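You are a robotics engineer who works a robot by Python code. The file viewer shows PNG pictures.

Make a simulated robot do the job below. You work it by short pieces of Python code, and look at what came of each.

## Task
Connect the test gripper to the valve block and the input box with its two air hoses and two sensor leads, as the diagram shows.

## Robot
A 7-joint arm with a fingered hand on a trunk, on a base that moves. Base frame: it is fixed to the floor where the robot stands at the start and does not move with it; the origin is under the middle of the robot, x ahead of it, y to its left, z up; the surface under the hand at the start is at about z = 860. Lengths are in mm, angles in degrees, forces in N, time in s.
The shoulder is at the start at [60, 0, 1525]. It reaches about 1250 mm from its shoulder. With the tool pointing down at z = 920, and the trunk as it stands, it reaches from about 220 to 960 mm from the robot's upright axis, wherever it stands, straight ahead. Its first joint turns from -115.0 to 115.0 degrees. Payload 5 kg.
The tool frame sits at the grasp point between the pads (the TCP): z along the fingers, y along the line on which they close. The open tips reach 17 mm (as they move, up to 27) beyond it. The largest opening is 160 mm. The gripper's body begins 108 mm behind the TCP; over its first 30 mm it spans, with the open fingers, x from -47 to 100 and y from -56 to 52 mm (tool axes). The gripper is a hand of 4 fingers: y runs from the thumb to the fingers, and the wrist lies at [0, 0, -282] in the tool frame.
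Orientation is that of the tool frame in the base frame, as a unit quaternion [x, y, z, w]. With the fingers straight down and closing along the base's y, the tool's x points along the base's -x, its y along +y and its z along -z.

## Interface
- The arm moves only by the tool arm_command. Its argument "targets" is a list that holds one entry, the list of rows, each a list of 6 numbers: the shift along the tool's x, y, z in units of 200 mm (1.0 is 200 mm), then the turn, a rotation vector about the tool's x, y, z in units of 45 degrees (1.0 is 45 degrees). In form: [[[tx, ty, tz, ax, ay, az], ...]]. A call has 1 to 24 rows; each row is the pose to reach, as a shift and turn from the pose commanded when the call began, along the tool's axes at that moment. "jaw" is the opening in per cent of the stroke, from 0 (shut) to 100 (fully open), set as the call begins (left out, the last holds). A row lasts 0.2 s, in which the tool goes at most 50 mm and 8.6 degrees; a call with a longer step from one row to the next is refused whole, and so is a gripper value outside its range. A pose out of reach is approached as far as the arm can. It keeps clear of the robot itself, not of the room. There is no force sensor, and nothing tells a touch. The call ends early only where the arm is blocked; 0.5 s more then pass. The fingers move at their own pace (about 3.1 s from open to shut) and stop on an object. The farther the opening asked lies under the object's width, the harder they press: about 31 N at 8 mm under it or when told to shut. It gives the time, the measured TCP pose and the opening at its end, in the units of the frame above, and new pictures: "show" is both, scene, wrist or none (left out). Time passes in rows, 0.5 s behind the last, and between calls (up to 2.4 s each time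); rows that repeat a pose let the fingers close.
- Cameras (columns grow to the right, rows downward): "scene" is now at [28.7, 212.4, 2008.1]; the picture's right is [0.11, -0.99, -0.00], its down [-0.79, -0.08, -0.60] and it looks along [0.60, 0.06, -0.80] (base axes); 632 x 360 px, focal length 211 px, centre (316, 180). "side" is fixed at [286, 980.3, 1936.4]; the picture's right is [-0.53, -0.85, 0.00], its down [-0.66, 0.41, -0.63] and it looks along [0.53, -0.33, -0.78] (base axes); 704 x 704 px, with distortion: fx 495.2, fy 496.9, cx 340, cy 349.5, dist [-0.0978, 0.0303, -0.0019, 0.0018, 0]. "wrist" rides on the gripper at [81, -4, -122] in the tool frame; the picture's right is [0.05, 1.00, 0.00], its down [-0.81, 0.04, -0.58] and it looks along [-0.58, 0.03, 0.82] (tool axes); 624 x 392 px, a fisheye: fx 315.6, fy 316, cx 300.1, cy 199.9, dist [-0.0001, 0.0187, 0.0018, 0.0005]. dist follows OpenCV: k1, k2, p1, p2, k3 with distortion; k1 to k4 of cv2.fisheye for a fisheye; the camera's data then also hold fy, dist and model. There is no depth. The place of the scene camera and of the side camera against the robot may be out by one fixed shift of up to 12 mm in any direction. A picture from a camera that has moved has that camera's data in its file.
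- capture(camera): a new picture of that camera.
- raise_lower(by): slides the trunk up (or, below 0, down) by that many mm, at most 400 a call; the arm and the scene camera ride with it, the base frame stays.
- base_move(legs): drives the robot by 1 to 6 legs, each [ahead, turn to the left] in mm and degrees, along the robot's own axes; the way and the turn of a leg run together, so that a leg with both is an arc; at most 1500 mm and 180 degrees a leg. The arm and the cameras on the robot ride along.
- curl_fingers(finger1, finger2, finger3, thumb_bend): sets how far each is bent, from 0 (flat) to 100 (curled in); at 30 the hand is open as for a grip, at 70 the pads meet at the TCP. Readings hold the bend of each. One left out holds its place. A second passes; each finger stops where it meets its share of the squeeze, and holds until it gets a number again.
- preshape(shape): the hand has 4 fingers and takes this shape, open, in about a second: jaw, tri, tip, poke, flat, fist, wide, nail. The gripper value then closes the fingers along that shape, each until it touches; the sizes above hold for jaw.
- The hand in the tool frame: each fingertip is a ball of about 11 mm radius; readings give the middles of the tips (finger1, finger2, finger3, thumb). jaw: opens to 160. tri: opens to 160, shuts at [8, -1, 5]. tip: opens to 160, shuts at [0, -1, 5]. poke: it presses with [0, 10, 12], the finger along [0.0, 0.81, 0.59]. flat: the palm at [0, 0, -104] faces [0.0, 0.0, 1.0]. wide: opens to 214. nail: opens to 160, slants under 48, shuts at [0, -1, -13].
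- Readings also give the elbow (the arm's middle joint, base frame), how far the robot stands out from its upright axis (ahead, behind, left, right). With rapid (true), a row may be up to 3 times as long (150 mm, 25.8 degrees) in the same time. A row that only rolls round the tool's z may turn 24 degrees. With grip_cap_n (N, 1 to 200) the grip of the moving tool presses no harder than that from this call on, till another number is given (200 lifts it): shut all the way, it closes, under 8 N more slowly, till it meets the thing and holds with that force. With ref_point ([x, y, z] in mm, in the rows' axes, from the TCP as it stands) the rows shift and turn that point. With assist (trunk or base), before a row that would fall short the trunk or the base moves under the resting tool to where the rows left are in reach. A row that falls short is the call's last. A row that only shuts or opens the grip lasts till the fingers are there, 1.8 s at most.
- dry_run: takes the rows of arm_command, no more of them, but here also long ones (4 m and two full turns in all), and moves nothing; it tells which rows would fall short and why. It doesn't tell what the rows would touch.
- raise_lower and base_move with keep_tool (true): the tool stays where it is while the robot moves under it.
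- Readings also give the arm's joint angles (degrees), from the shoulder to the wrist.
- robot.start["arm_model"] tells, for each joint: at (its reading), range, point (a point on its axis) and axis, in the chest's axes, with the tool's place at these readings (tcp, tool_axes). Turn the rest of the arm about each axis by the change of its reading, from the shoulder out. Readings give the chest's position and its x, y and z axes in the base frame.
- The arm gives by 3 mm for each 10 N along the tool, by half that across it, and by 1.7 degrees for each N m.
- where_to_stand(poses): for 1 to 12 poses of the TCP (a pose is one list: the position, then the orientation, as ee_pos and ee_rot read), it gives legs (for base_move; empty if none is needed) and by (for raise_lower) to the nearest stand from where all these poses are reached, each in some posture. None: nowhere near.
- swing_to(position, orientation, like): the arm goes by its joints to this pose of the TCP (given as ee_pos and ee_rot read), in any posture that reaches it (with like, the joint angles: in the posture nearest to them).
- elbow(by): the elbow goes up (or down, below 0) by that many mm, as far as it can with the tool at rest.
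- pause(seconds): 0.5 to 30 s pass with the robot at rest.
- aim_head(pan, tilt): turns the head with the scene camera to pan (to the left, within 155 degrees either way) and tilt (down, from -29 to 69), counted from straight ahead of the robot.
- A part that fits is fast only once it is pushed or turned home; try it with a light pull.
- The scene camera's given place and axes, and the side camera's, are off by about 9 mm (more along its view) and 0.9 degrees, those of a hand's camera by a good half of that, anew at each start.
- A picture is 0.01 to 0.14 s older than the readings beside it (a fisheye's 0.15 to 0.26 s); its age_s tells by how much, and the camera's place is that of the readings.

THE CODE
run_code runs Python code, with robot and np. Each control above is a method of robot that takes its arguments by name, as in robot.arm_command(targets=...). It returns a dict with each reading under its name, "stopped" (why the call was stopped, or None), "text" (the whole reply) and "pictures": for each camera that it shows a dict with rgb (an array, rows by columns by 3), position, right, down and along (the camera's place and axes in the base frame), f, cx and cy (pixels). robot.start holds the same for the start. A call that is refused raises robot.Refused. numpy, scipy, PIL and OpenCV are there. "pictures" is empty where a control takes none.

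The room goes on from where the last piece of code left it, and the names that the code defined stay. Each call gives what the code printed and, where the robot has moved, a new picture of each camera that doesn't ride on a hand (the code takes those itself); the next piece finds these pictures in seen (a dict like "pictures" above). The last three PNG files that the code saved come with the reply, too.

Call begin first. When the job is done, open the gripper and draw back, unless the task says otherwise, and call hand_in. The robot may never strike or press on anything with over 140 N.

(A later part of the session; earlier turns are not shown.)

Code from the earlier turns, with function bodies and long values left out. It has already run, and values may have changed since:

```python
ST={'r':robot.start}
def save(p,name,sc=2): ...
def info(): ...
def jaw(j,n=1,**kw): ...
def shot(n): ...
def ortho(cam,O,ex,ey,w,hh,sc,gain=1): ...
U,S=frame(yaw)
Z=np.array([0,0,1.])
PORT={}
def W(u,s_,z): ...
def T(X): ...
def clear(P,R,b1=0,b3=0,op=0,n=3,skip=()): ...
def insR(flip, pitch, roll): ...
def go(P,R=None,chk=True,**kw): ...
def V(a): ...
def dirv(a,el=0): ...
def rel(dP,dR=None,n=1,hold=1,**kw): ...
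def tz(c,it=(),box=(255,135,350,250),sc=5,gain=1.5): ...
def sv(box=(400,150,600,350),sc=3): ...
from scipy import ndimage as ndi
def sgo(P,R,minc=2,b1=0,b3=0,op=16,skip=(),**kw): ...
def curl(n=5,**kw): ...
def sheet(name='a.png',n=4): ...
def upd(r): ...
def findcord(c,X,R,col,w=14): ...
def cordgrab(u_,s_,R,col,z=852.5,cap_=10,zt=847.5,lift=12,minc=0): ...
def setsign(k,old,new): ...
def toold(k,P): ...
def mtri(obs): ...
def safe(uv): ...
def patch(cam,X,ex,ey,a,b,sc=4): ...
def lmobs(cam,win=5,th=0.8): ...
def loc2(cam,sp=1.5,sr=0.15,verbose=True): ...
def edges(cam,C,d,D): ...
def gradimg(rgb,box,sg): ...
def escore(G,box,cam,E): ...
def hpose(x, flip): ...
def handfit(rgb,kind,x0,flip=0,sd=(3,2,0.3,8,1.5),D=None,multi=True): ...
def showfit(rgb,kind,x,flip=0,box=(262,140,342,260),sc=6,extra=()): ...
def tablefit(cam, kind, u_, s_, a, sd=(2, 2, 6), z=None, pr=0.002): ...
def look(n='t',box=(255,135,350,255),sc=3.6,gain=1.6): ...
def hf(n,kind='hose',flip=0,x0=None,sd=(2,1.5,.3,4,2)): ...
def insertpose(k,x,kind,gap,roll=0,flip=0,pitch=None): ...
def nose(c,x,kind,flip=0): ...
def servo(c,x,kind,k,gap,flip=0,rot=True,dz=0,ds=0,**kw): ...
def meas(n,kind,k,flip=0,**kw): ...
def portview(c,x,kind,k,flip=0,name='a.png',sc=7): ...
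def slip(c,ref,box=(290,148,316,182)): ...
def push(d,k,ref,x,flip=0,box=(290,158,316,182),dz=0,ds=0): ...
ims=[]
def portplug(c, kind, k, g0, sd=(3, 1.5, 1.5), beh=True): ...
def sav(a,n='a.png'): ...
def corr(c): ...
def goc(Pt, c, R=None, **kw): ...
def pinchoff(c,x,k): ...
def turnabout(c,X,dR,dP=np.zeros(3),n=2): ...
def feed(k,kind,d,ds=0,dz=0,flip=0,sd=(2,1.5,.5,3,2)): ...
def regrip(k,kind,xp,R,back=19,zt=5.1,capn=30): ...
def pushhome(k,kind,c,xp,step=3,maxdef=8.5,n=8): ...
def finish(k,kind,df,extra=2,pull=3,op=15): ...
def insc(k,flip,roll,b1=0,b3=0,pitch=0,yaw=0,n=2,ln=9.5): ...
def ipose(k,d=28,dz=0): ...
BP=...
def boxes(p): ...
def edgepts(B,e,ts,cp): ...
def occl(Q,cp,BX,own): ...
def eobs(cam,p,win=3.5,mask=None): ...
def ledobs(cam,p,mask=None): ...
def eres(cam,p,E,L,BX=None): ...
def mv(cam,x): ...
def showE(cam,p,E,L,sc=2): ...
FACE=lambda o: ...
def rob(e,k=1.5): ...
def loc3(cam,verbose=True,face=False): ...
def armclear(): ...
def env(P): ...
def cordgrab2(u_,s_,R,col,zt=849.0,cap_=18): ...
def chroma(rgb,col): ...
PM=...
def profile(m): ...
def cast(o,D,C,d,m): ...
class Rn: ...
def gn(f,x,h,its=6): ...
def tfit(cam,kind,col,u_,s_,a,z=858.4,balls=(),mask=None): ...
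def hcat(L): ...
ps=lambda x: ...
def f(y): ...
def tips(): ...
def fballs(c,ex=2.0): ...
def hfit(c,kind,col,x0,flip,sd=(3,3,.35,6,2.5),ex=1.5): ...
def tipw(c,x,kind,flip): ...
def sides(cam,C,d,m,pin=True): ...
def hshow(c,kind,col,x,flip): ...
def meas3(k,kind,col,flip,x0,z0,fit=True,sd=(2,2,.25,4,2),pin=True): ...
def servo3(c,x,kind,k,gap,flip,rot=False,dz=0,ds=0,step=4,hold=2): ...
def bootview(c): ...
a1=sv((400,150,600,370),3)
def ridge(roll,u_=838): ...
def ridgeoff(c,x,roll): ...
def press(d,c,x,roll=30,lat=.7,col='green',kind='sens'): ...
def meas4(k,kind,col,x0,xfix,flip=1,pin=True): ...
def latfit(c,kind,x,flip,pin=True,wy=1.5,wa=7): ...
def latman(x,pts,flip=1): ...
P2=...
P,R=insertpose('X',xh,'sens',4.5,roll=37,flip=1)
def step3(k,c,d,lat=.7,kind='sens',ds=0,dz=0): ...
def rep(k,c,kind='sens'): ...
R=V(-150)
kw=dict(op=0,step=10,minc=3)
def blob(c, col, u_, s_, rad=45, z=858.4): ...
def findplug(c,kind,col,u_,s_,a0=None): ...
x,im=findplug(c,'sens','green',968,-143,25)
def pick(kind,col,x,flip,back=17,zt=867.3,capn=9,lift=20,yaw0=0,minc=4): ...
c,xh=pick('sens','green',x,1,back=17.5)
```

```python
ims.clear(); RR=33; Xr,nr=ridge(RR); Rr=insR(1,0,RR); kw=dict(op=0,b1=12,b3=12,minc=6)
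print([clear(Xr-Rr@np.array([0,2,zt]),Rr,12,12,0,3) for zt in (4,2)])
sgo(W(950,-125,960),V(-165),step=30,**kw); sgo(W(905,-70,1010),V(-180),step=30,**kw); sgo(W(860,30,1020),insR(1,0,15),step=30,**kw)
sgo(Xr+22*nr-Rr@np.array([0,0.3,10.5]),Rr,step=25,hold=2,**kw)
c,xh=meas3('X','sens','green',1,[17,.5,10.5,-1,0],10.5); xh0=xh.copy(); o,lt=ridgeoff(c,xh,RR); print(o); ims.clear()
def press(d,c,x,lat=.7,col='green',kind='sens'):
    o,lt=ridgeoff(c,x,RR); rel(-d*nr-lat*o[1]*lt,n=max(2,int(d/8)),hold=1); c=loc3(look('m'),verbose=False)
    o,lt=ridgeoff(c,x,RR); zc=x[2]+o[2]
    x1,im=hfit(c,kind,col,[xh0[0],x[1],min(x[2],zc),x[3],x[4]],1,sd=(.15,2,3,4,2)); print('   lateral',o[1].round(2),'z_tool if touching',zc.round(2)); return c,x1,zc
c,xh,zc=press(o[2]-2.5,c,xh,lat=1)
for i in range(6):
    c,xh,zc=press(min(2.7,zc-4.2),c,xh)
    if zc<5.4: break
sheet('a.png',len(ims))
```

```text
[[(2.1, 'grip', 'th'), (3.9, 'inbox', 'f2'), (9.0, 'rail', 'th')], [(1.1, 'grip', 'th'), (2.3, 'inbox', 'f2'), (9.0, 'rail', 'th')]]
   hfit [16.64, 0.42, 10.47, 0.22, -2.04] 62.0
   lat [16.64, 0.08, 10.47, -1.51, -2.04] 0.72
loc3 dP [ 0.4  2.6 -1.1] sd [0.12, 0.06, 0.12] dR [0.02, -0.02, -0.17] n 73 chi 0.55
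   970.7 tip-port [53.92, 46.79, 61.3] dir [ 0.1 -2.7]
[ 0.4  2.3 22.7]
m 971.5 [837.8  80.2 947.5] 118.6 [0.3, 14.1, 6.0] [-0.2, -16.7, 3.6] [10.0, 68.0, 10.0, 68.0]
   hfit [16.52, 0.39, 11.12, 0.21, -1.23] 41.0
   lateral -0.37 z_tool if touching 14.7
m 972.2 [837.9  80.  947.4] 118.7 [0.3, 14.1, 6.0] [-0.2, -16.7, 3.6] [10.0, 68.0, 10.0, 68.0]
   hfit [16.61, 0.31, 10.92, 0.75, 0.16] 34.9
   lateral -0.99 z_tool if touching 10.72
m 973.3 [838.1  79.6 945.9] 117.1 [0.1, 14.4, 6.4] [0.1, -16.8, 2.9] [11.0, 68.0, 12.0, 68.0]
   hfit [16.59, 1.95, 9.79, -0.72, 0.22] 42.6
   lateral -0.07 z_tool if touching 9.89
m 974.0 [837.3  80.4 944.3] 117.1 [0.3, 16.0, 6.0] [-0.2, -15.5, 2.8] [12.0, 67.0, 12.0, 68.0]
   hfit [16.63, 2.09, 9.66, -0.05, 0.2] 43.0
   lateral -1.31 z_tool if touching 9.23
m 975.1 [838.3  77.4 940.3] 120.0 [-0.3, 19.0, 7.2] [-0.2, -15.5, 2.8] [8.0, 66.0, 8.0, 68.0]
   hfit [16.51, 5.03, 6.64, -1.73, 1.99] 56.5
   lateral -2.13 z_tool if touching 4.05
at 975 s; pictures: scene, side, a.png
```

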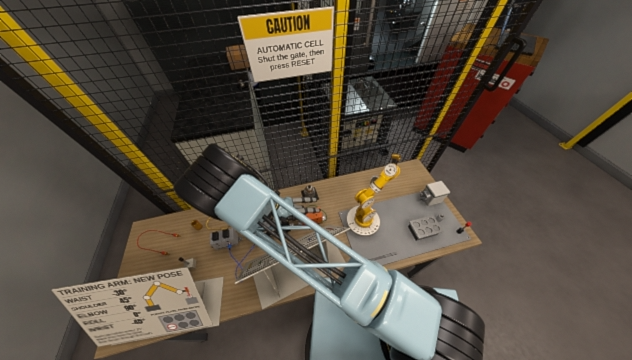

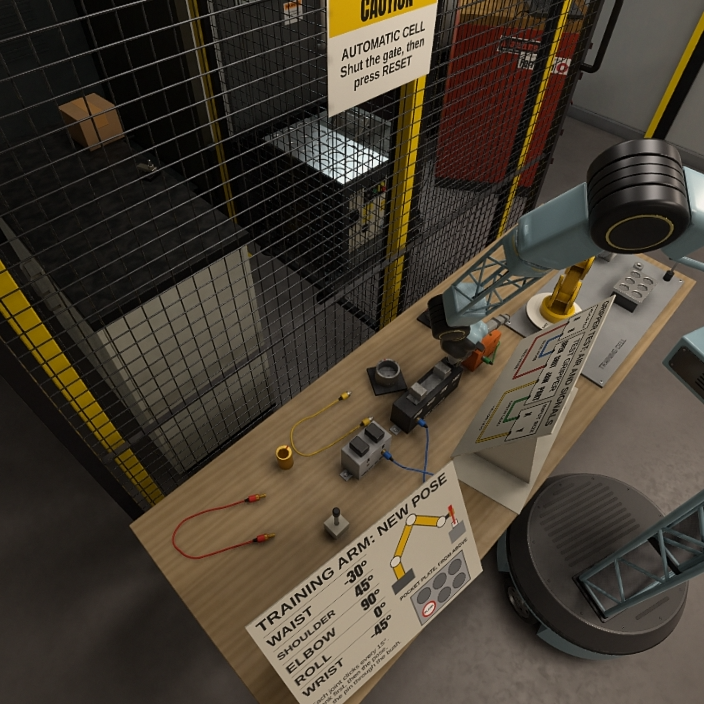

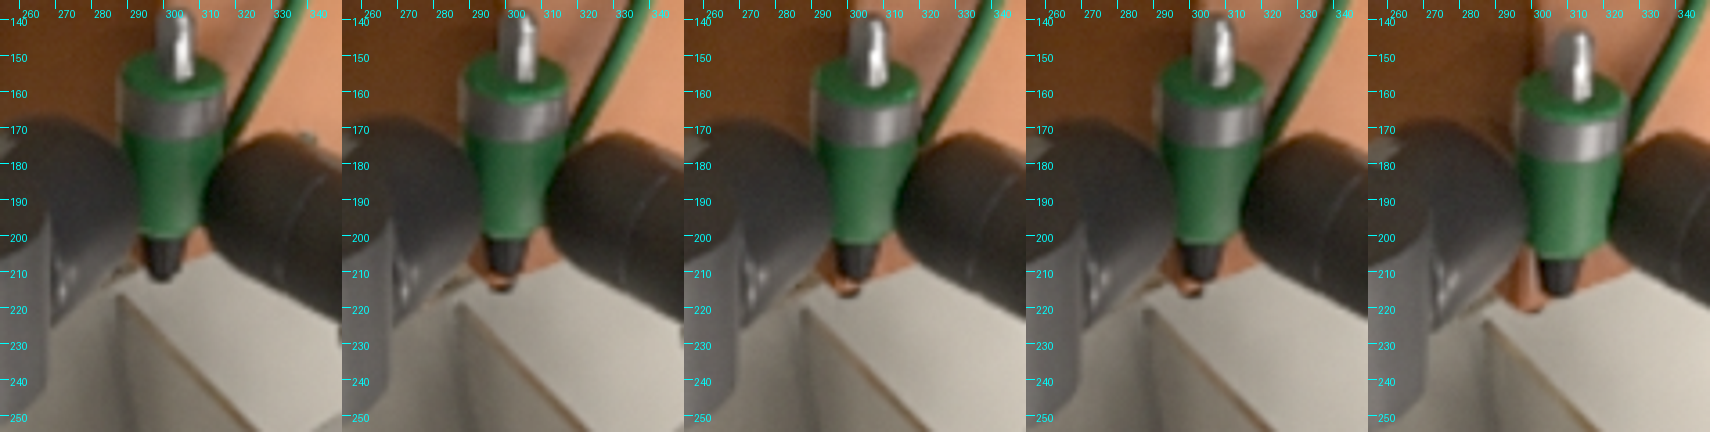

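```python
ims.clear()
rel(3*nr,n=1); jaw(0,1,grip_cap_n=30); upd(robot.curl_fingers(finger1=0,finger3=0)); rel(16*nr,n=3); upd(robot.curl_fingers(finger1=0,finger3=0))
xh[2]=4.3; c,xh=meas4('X','sens','green',xh,16.6); ims.append(tz(c,box=(280,130,340,230),sc=7)); sav(hcat(ims)); print(ST['r']['fingertips'],ridgeoff(c,xh,RR)[0])
```

```text
hfit [16.62, 5.01, 6.0, -1.63, 0.99] 86.8
   lat [16.62, 3.69, 6.0, -1.64, 0.99] 0.71
loc3 dP [ 0.2  0.  -0.1] sd [0.11, 0.06, 0.1] dR [0.11, -0.08, -0.17] n 63 chi 0.49
   979.2 [0.0, 67.0, 0.0, 68.0] tip-port [54.11, 39.63, 57.29] dir [ 1.9 -0.2]
[[30.5, 125.3, -15.7], [-0.1, 16.9, 5.7], [-30.1, 127.8, -16.7], [0.0, -13.4, 3.1]] [ 0.6 -1.5 14.1]
at 979 s; pictures: scene, side, a.png
```

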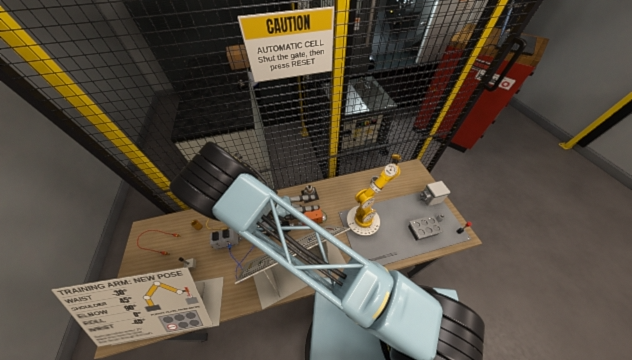

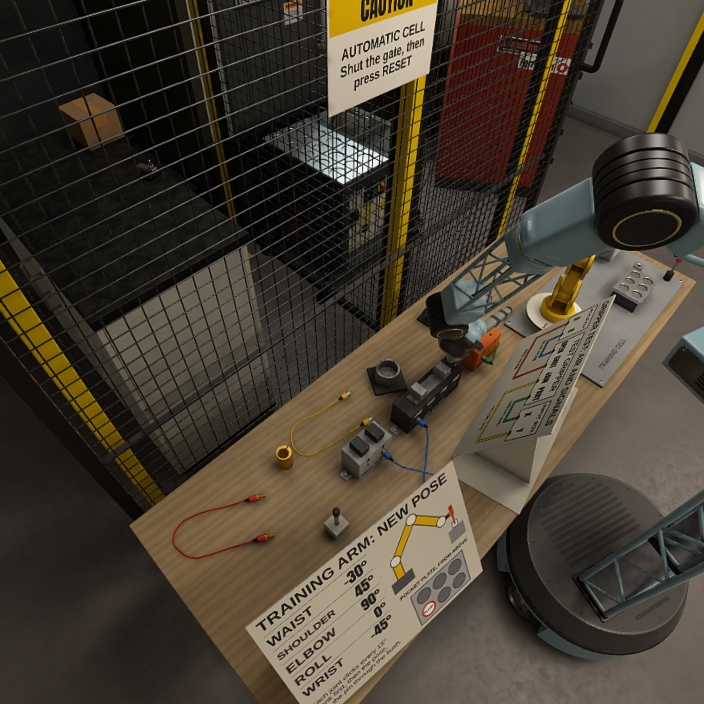

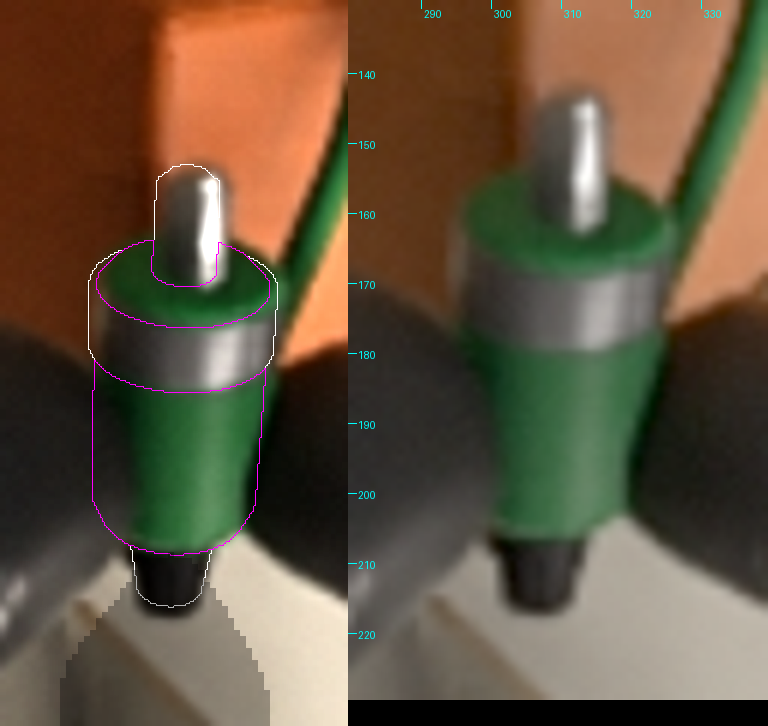

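```python
ims.clear()
xh=latman([16.6,4,6,0,0.5],[(-7,311.2),(-.3,310.7),(30,306.8)])
tp,dw=tipw(c,xh,'sens',1); dR=np.degrees(np.cross(dw,U)); o,lt=ridgeoff(c,xh,RR); print(o,dR)
rel(-(o[2]-3)*nr-o[1]*lt,dR,n=3,hold=1); c=loc3(look('m'),verbose=False)
for d in (2.5,2,2):
    o,lt=ridgeoff(c,xh,RR); rel(-d*nr-.6*o[1]*lt,n=2,hold=1); c=loc3(look('m'),verbose=False); o,lt=ridgeoff(c,xh,RR); print('  lateral',o[1].round(2),'z if touching',(xh[2]+o[2]).round(2))
cR=c; rel(25*nr,n=3); c=loc3(look('m'),verbose=False); sheet('a.png',5); sav(hcat([tz(q,box=(280,130,340,230),sc=7) for q in (cR,c)]),'b.png')
```

```text
man [16.6, 3.97, 6.0, -0.38, 0.5] [ 0.2 -0.2  0. ]
[ 0.6 -1.8 14.1] [-0.   0.1 -0.5]
m 980.2 [839.1  82.8 943.7] 128.9 [-0.1, 16.9, 5.7] [0.0, -13.4, 3.1] [0.0, 67.0, 0.0, 68.0]
m 980.8 [838.1  81.9 941. ] 128.9 [-0.1, 16.9, 5.7] [0.0, -13.4, 3.1] [0.0, 67.0, 0.0, 68.0]
  lateral 0.62 z if touching 7.66
m 981.5 [838.6  81.8 940. ] 128.8 [-0.1, 16.9, 5.7] [0.0, -13.4, 3.1] [0.0, 67.0, 0.0, 68.0]
  lateral 0.92 z if touching 6.1
m 982.2 [838.6  81.6 939.9] 128.8 [-0.1, 16.9, 5.7] [0.0, -13.4, 3.1] [0.0, 67.0, 0.0, 68.0]
  lateral 0.88 z if touching 5.85
m 983.2 [838.1  93.4 958.7] 128.9 [-0.1, 16.9, 5.7] [0.0, -13.4, 3.1] [0.0, 67.0, 0.0, 68.0]
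at 983 s; pictures: scene, side, a.png, b.png
```

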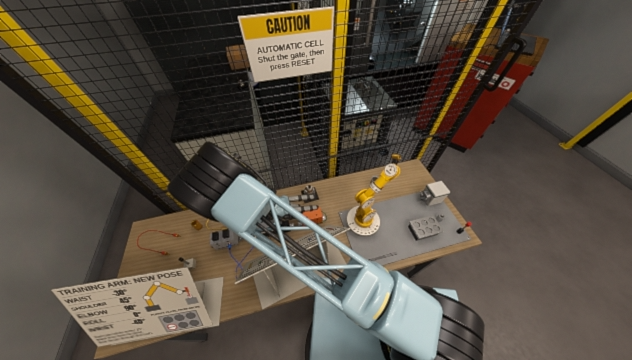

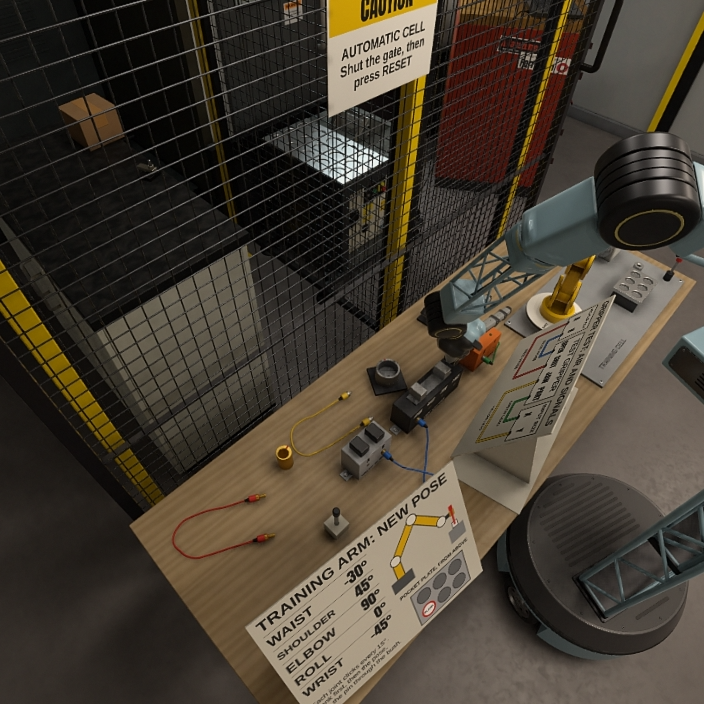

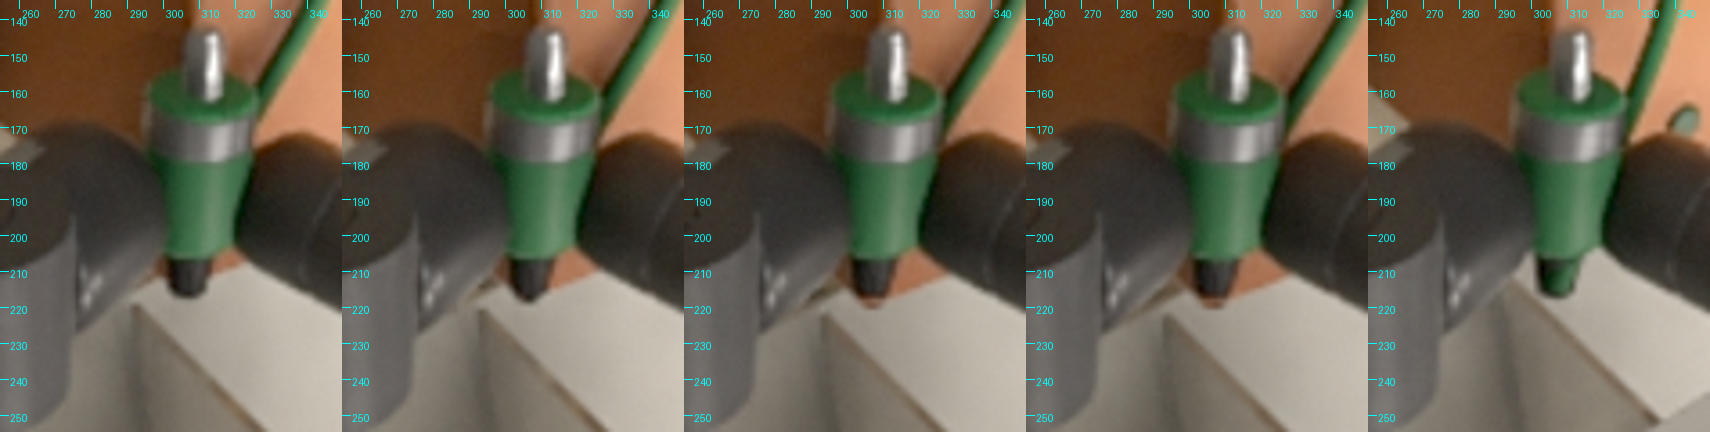

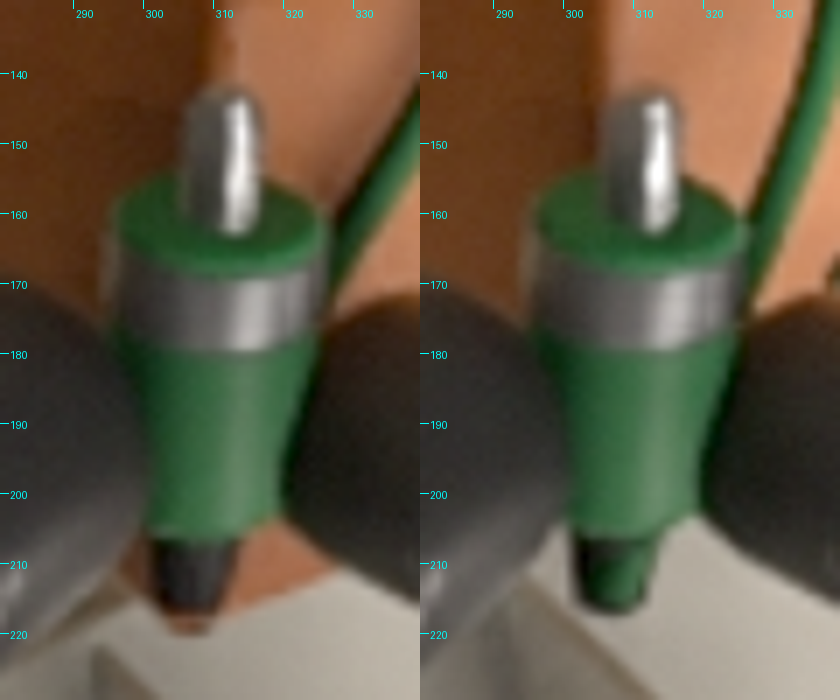

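```python
ims.clear(); xh[4]=0.3; refG=c; kw=dict(op=0,minc=6)
sgo(W(835,60,1050),insR(1,0,25),step=30,**kw); sgo(W(810,40,1215),insR(1,0,22),step=30,**kw); print(armclear()); sgo(W(775,130,1200),insR(1,0,22),step=25,**kw); a1=sv((420,230,600,420),4)
P,R=insertpose('PART',xh,'sens',5,roll=22,flip=1); P2,_=insertpose('PART',xh,'sens',-9,roll=22,flip=1); print(T(P),clear(P,R,0,0,0,3),clear(P2,R,0,0,0,3))
sgo(P+85*Z,R,step=30,hold=2,**kw); c=loc3(shot('m')); print(slip(c,refG,(298,155,324,195))); save(c,'b.png',2); sav(np.hstack([a1,sv((420,230,600,420),4)]))
```

```text
Traceback (most recent call last):
  File "code173", line 2, in <module>
    sgo(W(835,60,1050),insR(1,0,25),step=30,**kw); sgo(W(810,40,1215),insR(1,0,22),step=30,**kw); print(armclear()); sgo(W(775,130,1200),insR(1,0,22),step=25,**kw); a1=sv((420,230,600,420),4)
    ~~~^^^^^^^^^^^^^^^^^^^^^^^^^^^^^^^^^^^^^^^^^^
  File "code32", line 8, in sgo
    if c[0]<minc: raise RuntimeError('clearance %s'%(c,))
                  ^^^^^^^^^^^^^^^^^^^^^^^^^^^^^^^^^^^^^^^
RuntimeError: clearance (4.9, 'jaws', 'th', np.float64(0.0))
at 983 s; pictures: none, as the robot has not moved
```

```python
sgo(W(835,60,1050),insR(1,0,25),step=30,op=0,minc=4); sgo(W(810,40,1215),insR(1,0,22),step=30,**kw); print(armclear()); sgo(W(775,130,1200),insR(1,0,22),step=25,**kw); a1=sv((420,230,600,420),4)
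P,R=insertpose('PART',xh,'sens',5,roll=22,flip=1); P2,_=insertpose('PART',xh,'sens',-9,roll=22,flip=1); print(T(P),clear(P,R,0,0,0,3),clear(P2,R,0,0,0,3))
sgo(P+85*Z,R,step=30,hold=2,**kw); c=loc3(shot('m')); print(slip(c,refG,(298,155,324,195))); save(c,'b.png',2); sav(np.hstack([a1,sv((420,230,600,420),4)]))
```

```text
[(303.0, 'sign'), (368.0, 'fence')]
[779.6 173.2 896.8] [(12.1, 'sign', 'f3'), (15.4, 'grip', 'th'), (18.3, 'inbox', 'f1')] [(1.4, 'grip', 'th'), (15.6, 'rail', 'th'), (17.7, 'jaws', 'palm')]
loc3 dP [ 1.8  1.3 -0.7] sd [0.09, 0.07, 0.13] dR [0.01, 0.01, -0.23] n 108 chi 0.58
(np.float64(-0.5), np.float64(0.0), 0.96)
at 990 s; pictures: scene, side, b.png, a.png
```

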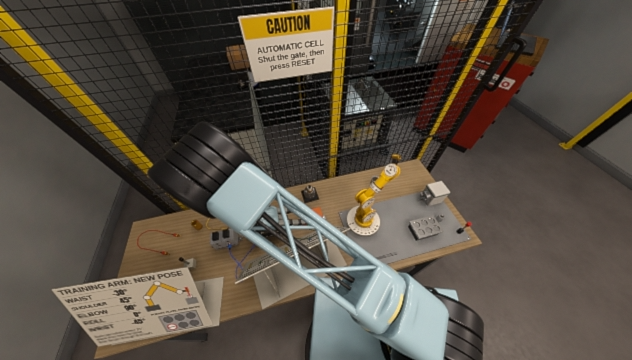

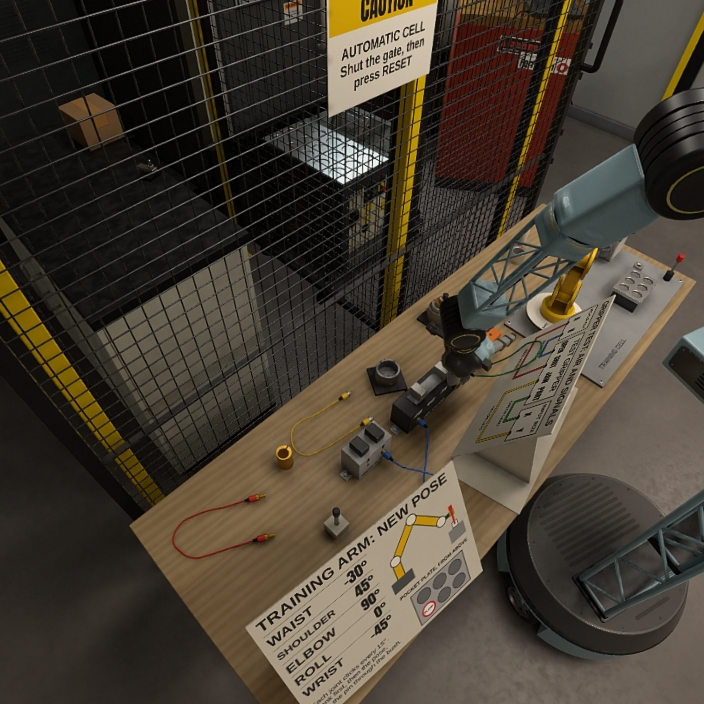

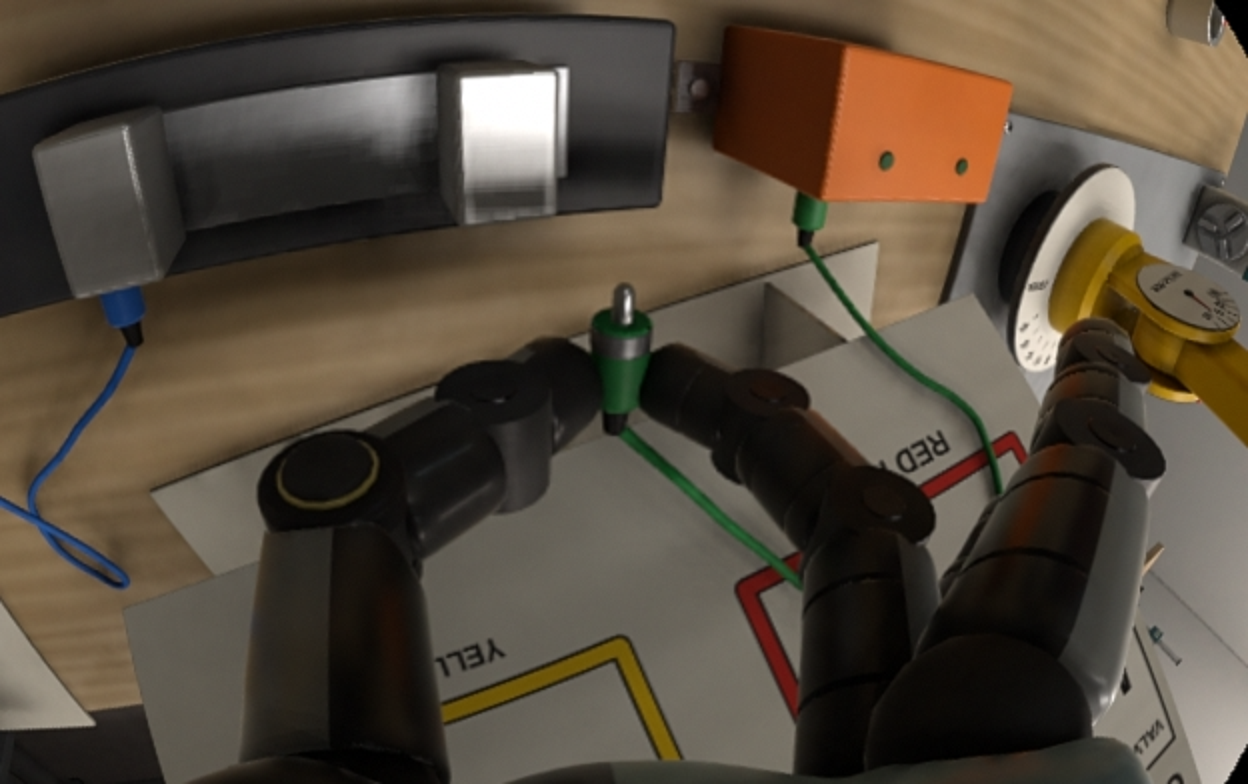

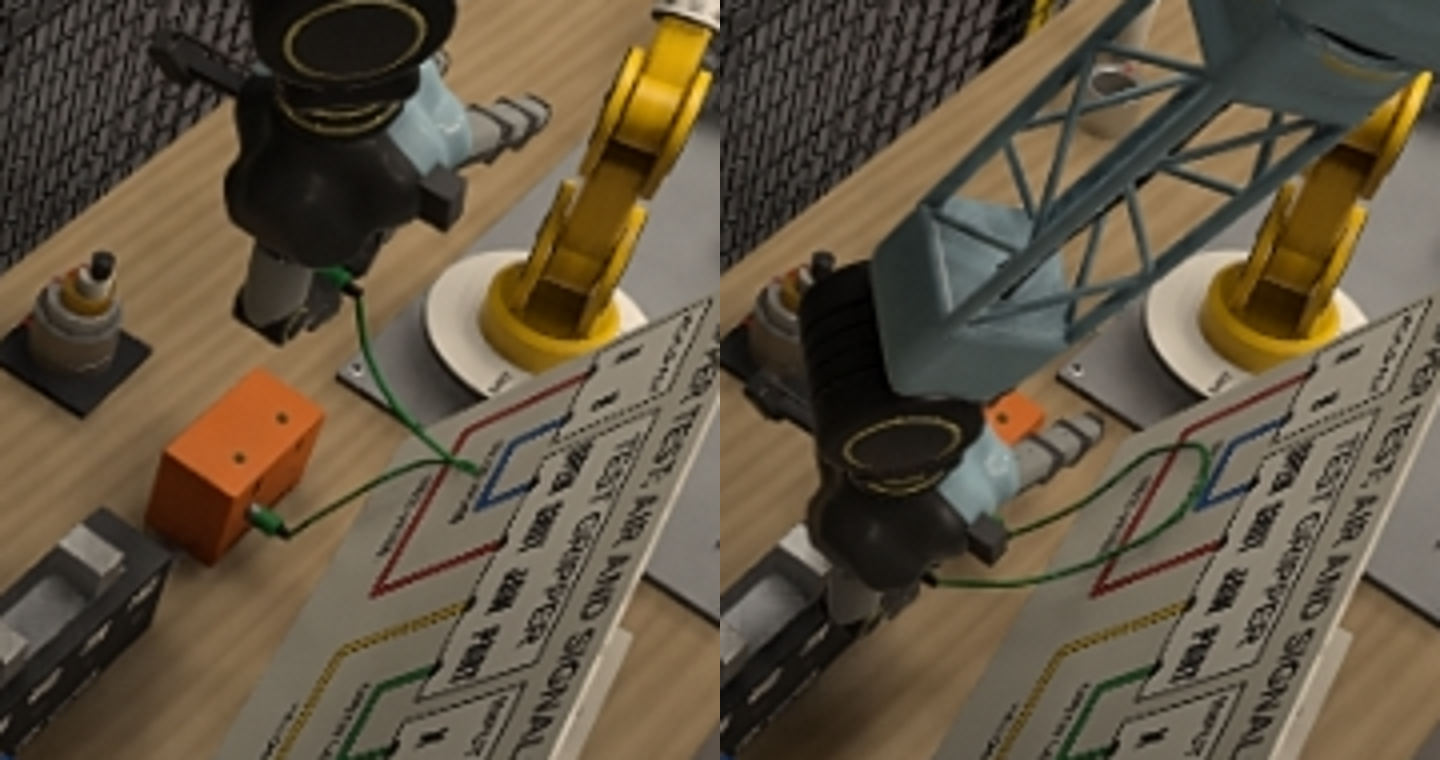

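```python
ims.clear(); K='PART'; xh[1]-=0.2
def state(k,c,kind='sens'):
    tp,dw=tipw(c,xh,kind,1); print('  tip-port',T(tp-PORT[k]).round(2).tolist(),'dir',np.degrees(T(dw)[1:]).round(1)); return T(tp-PORT[k])
servo3(c,xh,'sens',K,5,1,rot=True,dz=25,step=15,hold=1); c=loc3(shot('m')); state(K,c); ims.append(tz(c,box=(270,130,350,240),sc=5))
servo3(c,xh,'sens',K,4,1,step=8); c=loc3(shot('m')); state(K,c); ims.append(tz(c,box=(270,130,350,240),sc=5))
servo3(c,xh,'sens',K,2,1); c=loc3(shot('m')); e=state(K,c); ims.append(tz(c,box=(270,130,350,240),sc=5)); sav(hcat(ims)); sav(showE(c,BP,*c['E']),'b.png')
```

```text
loc3 dP [ 1.5  0.3 -0.2] sd [0.04, 0.06, 0.12] dR [0.06, 0.01, -0.21] n 123 chi 0.64
  tip-port [-6.13, -0.85, 24.41] dir [-0.2  0.1]
loc3 dP [0.4 0.5 0.6] sd [0.06, 0.09, 0.09] dR [0.08, 0.09, -0.14] n 69 chi 0.23
  tip-port [-3.34, -0.34, 0.71] dir [-0.1 -0. ]
loc3 dP [ 1.3  0.9 -0. ] sd [0.07, 0.08, 0.09] dR [0.13, 0.07, -0.15] n 69 chi 0.43
  tip-port [-2.07, 0.01, -0.34] dir [-0.1 -0. ]
at 994 s; pictures: scene, side, a.png, b.png
```

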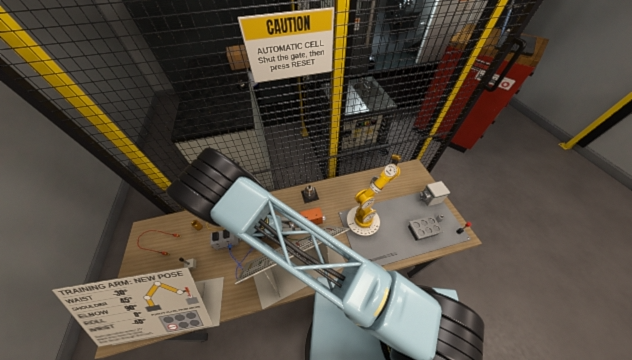

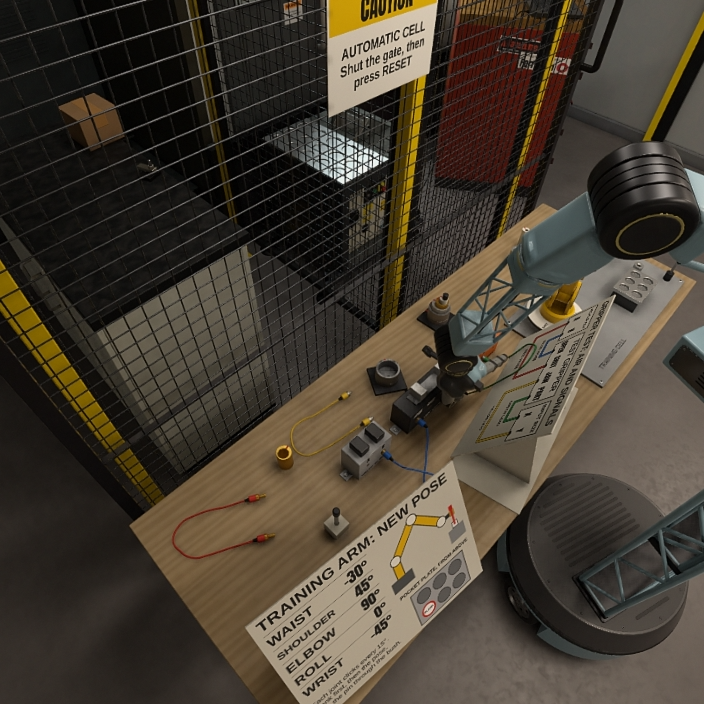

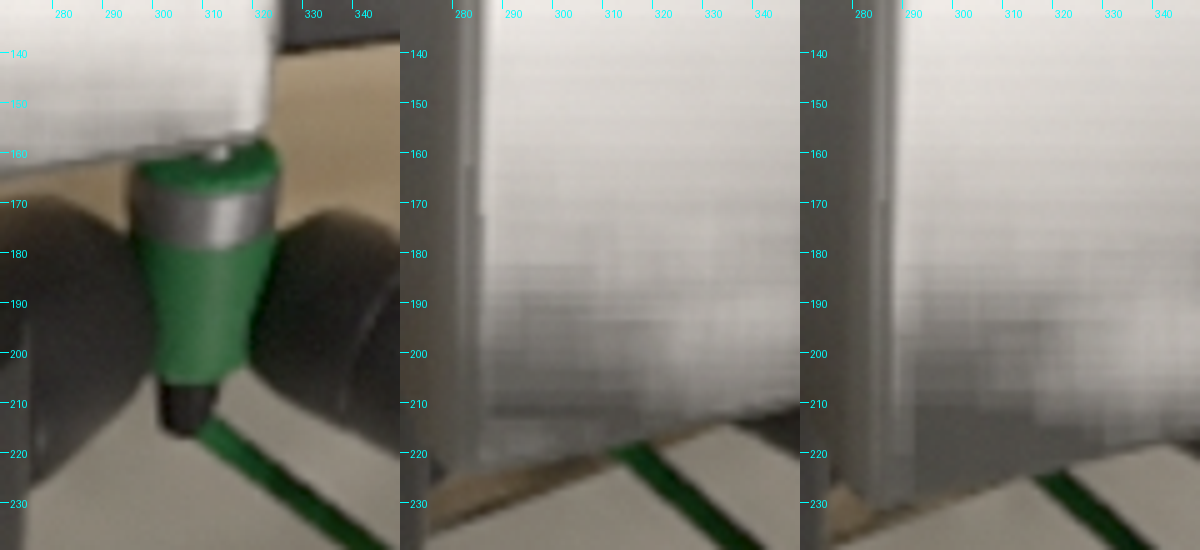

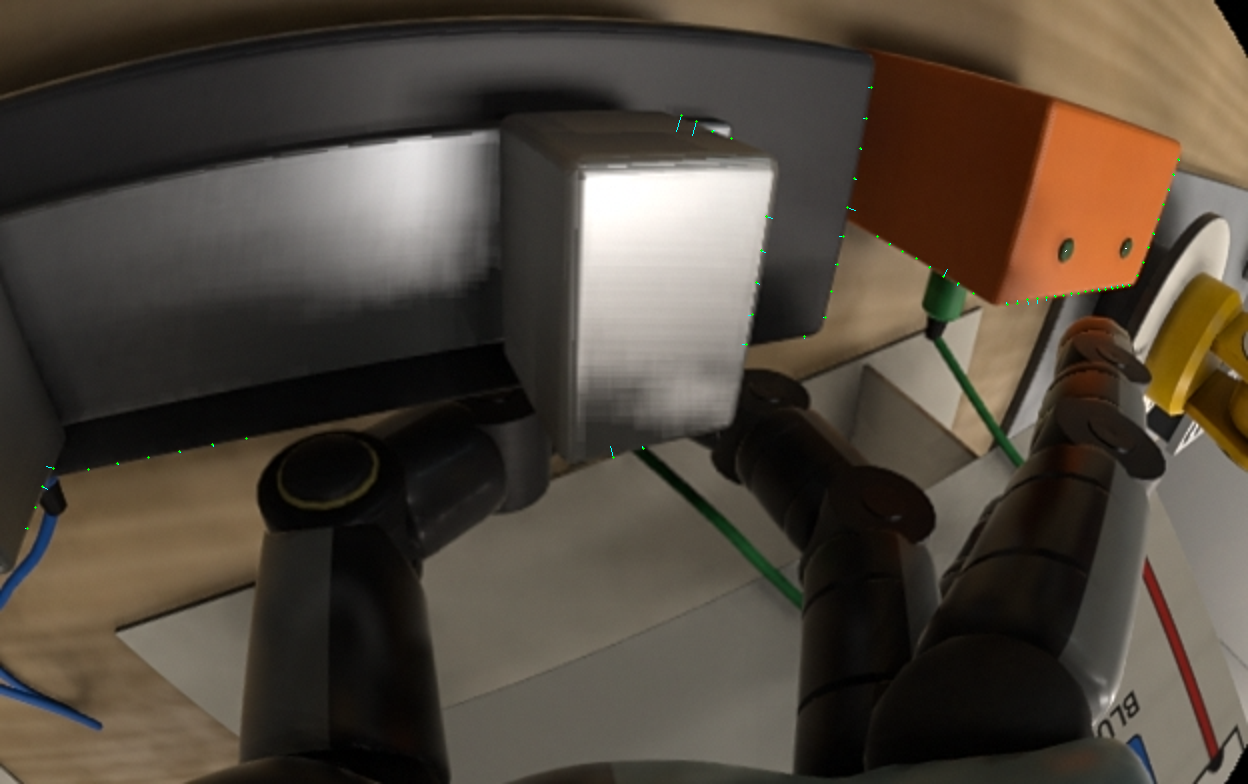

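```python
import inspect
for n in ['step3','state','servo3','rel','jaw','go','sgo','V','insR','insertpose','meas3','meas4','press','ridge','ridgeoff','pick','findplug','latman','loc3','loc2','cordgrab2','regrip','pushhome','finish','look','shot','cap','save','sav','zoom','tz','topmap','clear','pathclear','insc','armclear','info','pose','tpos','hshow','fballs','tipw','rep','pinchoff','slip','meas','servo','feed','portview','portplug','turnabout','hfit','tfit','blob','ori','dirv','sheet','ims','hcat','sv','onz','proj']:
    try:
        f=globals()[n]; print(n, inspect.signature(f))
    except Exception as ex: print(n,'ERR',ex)
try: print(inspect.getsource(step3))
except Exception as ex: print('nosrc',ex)
print(K,e,xh); info()
```

```text
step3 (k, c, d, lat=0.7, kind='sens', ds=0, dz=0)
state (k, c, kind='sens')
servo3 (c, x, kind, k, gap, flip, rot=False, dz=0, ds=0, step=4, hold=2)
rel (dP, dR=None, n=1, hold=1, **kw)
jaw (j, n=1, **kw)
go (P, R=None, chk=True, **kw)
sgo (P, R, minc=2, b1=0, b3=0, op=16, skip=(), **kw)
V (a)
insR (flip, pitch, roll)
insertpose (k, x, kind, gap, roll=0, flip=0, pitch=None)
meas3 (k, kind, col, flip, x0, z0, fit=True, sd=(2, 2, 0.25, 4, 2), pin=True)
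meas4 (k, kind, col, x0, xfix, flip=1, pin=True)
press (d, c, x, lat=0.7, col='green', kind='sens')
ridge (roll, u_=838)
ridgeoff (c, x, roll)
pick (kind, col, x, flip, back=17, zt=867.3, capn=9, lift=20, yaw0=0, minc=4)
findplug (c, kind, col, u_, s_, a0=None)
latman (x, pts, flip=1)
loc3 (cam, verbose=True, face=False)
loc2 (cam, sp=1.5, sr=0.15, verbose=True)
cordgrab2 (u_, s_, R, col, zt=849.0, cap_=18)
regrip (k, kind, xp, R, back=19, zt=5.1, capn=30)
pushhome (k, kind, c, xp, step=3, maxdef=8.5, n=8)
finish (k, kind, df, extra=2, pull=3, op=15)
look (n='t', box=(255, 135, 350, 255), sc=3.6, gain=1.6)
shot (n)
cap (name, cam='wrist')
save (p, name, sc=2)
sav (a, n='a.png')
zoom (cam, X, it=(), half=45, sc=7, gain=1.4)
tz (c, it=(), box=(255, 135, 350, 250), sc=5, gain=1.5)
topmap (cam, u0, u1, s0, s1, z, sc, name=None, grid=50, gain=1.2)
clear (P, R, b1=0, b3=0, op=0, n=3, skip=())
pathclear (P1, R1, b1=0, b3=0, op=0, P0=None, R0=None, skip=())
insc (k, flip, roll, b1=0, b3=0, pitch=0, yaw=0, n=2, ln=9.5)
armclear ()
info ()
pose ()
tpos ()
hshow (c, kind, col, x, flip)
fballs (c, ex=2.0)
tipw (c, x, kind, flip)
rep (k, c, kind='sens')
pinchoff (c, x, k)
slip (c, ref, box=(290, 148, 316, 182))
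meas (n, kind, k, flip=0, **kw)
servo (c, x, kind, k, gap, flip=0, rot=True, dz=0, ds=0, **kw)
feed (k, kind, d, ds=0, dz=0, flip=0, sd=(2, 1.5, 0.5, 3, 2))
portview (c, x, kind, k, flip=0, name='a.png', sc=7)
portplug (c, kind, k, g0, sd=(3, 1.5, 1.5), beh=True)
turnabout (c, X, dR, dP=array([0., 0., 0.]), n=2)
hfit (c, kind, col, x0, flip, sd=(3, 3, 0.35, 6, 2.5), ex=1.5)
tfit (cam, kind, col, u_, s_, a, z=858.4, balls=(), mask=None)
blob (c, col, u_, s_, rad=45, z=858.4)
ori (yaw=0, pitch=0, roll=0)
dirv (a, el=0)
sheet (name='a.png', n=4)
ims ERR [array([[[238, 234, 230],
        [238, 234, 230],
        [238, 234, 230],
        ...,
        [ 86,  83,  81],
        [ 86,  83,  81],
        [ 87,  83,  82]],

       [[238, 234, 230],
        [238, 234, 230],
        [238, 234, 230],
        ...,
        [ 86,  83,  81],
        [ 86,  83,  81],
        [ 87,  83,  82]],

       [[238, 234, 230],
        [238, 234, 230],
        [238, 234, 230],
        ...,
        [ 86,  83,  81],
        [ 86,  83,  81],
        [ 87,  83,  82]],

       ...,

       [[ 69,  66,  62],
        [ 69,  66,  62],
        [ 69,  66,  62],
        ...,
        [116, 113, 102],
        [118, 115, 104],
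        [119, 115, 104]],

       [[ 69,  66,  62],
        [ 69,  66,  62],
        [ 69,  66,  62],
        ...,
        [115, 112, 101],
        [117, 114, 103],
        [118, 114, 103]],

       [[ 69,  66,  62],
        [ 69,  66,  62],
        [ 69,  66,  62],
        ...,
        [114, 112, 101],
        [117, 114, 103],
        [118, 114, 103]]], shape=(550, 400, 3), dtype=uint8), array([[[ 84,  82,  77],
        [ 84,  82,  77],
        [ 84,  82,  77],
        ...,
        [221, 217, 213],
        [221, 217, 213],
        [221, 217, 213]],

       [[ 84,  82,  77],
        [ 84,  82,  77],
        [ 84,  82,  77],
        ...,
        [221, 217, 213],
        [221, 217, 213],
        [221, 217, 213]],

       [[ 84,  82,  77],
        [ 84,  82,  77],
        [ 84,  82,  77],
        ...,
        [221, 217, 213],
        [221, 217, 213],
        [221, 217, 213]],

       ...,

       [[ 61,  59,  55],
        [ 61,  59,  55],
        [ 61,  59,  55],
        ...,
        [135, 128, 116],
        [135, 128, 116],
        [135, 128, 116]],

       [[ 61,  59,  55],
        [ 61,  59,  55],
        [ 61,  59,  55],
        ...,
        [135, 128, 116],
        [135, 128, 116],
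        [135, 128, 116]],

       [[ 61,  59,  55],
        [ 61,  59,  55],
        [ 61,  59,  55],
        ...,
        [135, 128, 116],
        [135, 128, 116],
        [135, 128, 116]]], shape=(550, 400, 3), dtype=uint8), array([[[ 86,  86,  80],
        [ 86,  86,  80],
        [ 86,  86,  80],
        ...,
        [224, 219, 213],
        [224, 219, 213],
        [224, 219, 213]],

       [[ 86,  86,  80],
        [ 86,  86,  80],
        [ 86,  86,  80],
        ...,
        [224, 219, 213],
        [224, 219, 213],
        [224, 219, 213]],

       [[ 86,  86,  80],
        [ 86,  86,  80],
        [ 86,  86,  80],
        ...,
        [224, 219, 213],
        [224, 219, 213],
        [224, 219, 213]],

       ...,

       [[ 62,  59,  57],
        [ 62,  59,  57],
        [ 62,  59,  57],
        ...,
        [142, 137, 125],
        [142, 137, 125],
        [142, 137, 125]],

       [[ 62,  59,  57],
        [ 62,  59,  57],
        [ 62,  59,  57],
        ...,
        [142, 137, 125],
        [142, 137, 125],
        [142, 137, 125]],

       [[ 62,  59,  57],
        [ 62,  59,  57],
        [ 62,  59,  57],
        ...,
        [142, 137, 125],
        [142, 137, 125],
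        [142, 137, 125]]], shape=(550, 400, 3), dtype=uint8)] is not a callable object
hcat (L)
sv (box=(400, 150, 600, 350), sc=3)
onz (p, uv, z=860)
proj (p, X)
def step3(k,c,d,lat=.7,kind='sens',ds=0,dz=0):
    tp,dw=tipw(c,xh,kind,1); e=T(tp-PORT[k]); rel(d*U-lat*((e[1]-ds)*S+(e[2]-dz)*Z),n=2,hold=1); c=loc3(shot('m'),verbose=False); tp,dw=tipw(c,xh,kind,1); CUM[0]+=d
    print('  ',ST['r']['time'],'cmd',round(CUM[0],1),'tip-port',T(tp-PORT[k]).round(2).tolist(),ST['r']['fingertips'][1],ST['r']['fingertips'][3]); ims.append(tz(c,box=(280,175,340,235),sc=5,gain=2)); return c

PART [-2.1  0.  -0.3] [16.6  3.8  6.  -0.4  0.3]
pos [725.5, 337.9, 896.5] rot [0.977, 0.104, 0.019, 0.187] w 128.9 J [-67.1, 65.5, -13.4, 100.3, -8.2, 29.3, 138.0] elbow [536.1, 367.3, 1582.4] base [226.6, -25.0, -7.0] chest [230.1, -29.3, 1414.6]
at 994 s; pictures: none, as the robot has not moved
```

```python
ims.clear(); CUM=[e[0]]
for d,l in ((1.5,.7),(1.5,.5),(2,.3),(2,.0),(2.5,0)):
    c=step3(K,c,d,l)
sheet(n=5)
```

```text
   994.4 cmd -0.6 tip-port [-1.17, 0.27, 0.06] [-0.1, 16.9, 5.7] [0.0, -13.4, 3.1]
   995.1 cmd 0.9 tip-port [-0.3, 0.06, -0.33] [-0.1, 16.9, 5.7] [0.0, -13.4, 3.1]
   995.8 cmd 2.9 tip-port [1.19, 0.2, 0.33] [-0.1, 16.9, 5.7] [0.0, -13.4, 3.1]
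   996.6 cmd 4.9 tip-port [2.37, 0.08, -0.48] [-0.1, 16.9, 5.7] [0.0, -13.4, 3.1]
   997.2 cmd 7.4 tip-port [3.39, 0.17, -0.2] [-0.1, 16.9, 5.7] [0.0, -13.4, 3.1]
at 997 s; pictures: scene, side, a.png
```

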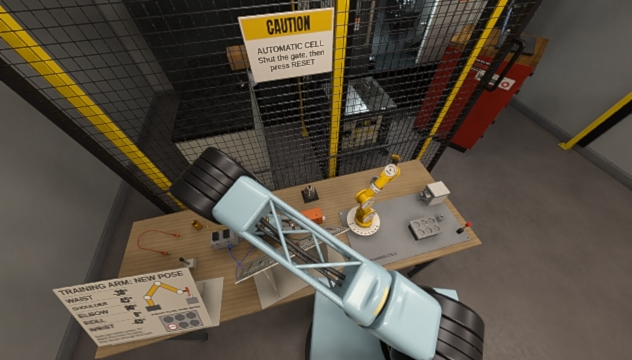

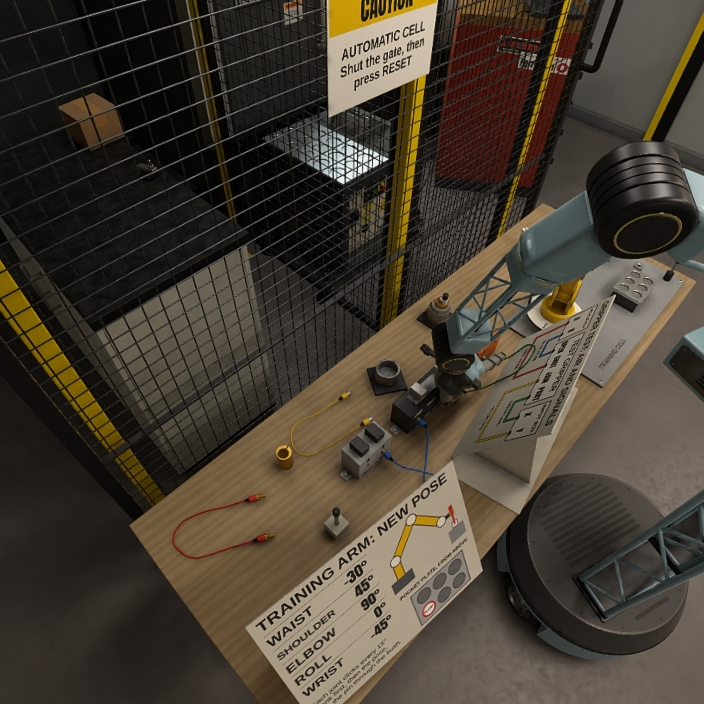

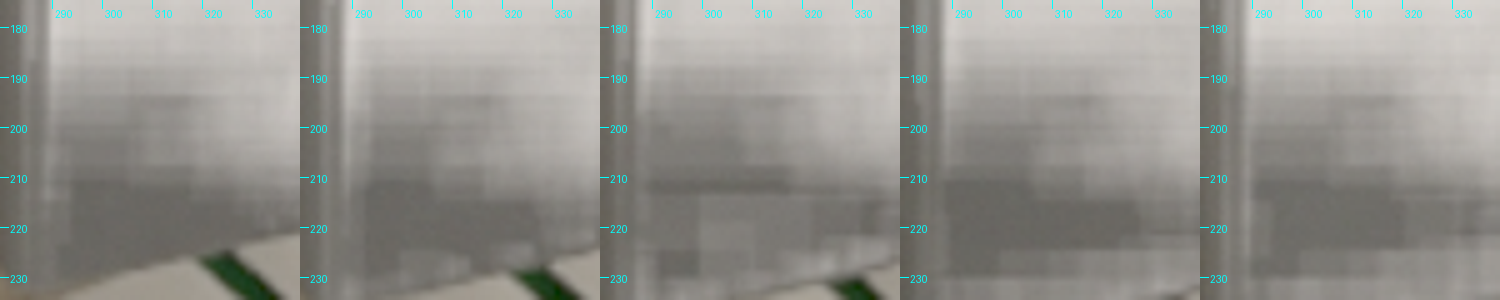

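```python
ims.clear()
for i in range(4):
    c=step3(K,c,2.3,0)
    tp,dw=tipw(c,xh,'sens',1); t=T(tp-PORT[K])[0]
    if CUM[0]-t>7 : break
save(c,'b.png')
```

```text
997.9 cmd 9.7 tip-port [4.45, -0.21, -1.0] [-0.1, 16.9, 5.7] [0.0, -13.4, 3.1]
   998.6 cmd 12.0 tip-port [7.53, -0.05, -0.61] [-0.1, 16.9, 5.7] [0.0, -13.4, 3.1]
   999.3 cmd 14.3 tip-port [8.82, -0.03, -0.18] [-0.1, 16.9, 5.7] [0.0, -13.4, 3.1]
   1000.0 cmd 16.6 tip-port [8.95, -0.11, -0.37] [-0.1, 16.9, 5.7] [0.0, -13.4, 3.1]
at 1000 s; pictures: scene, side, b.png
```

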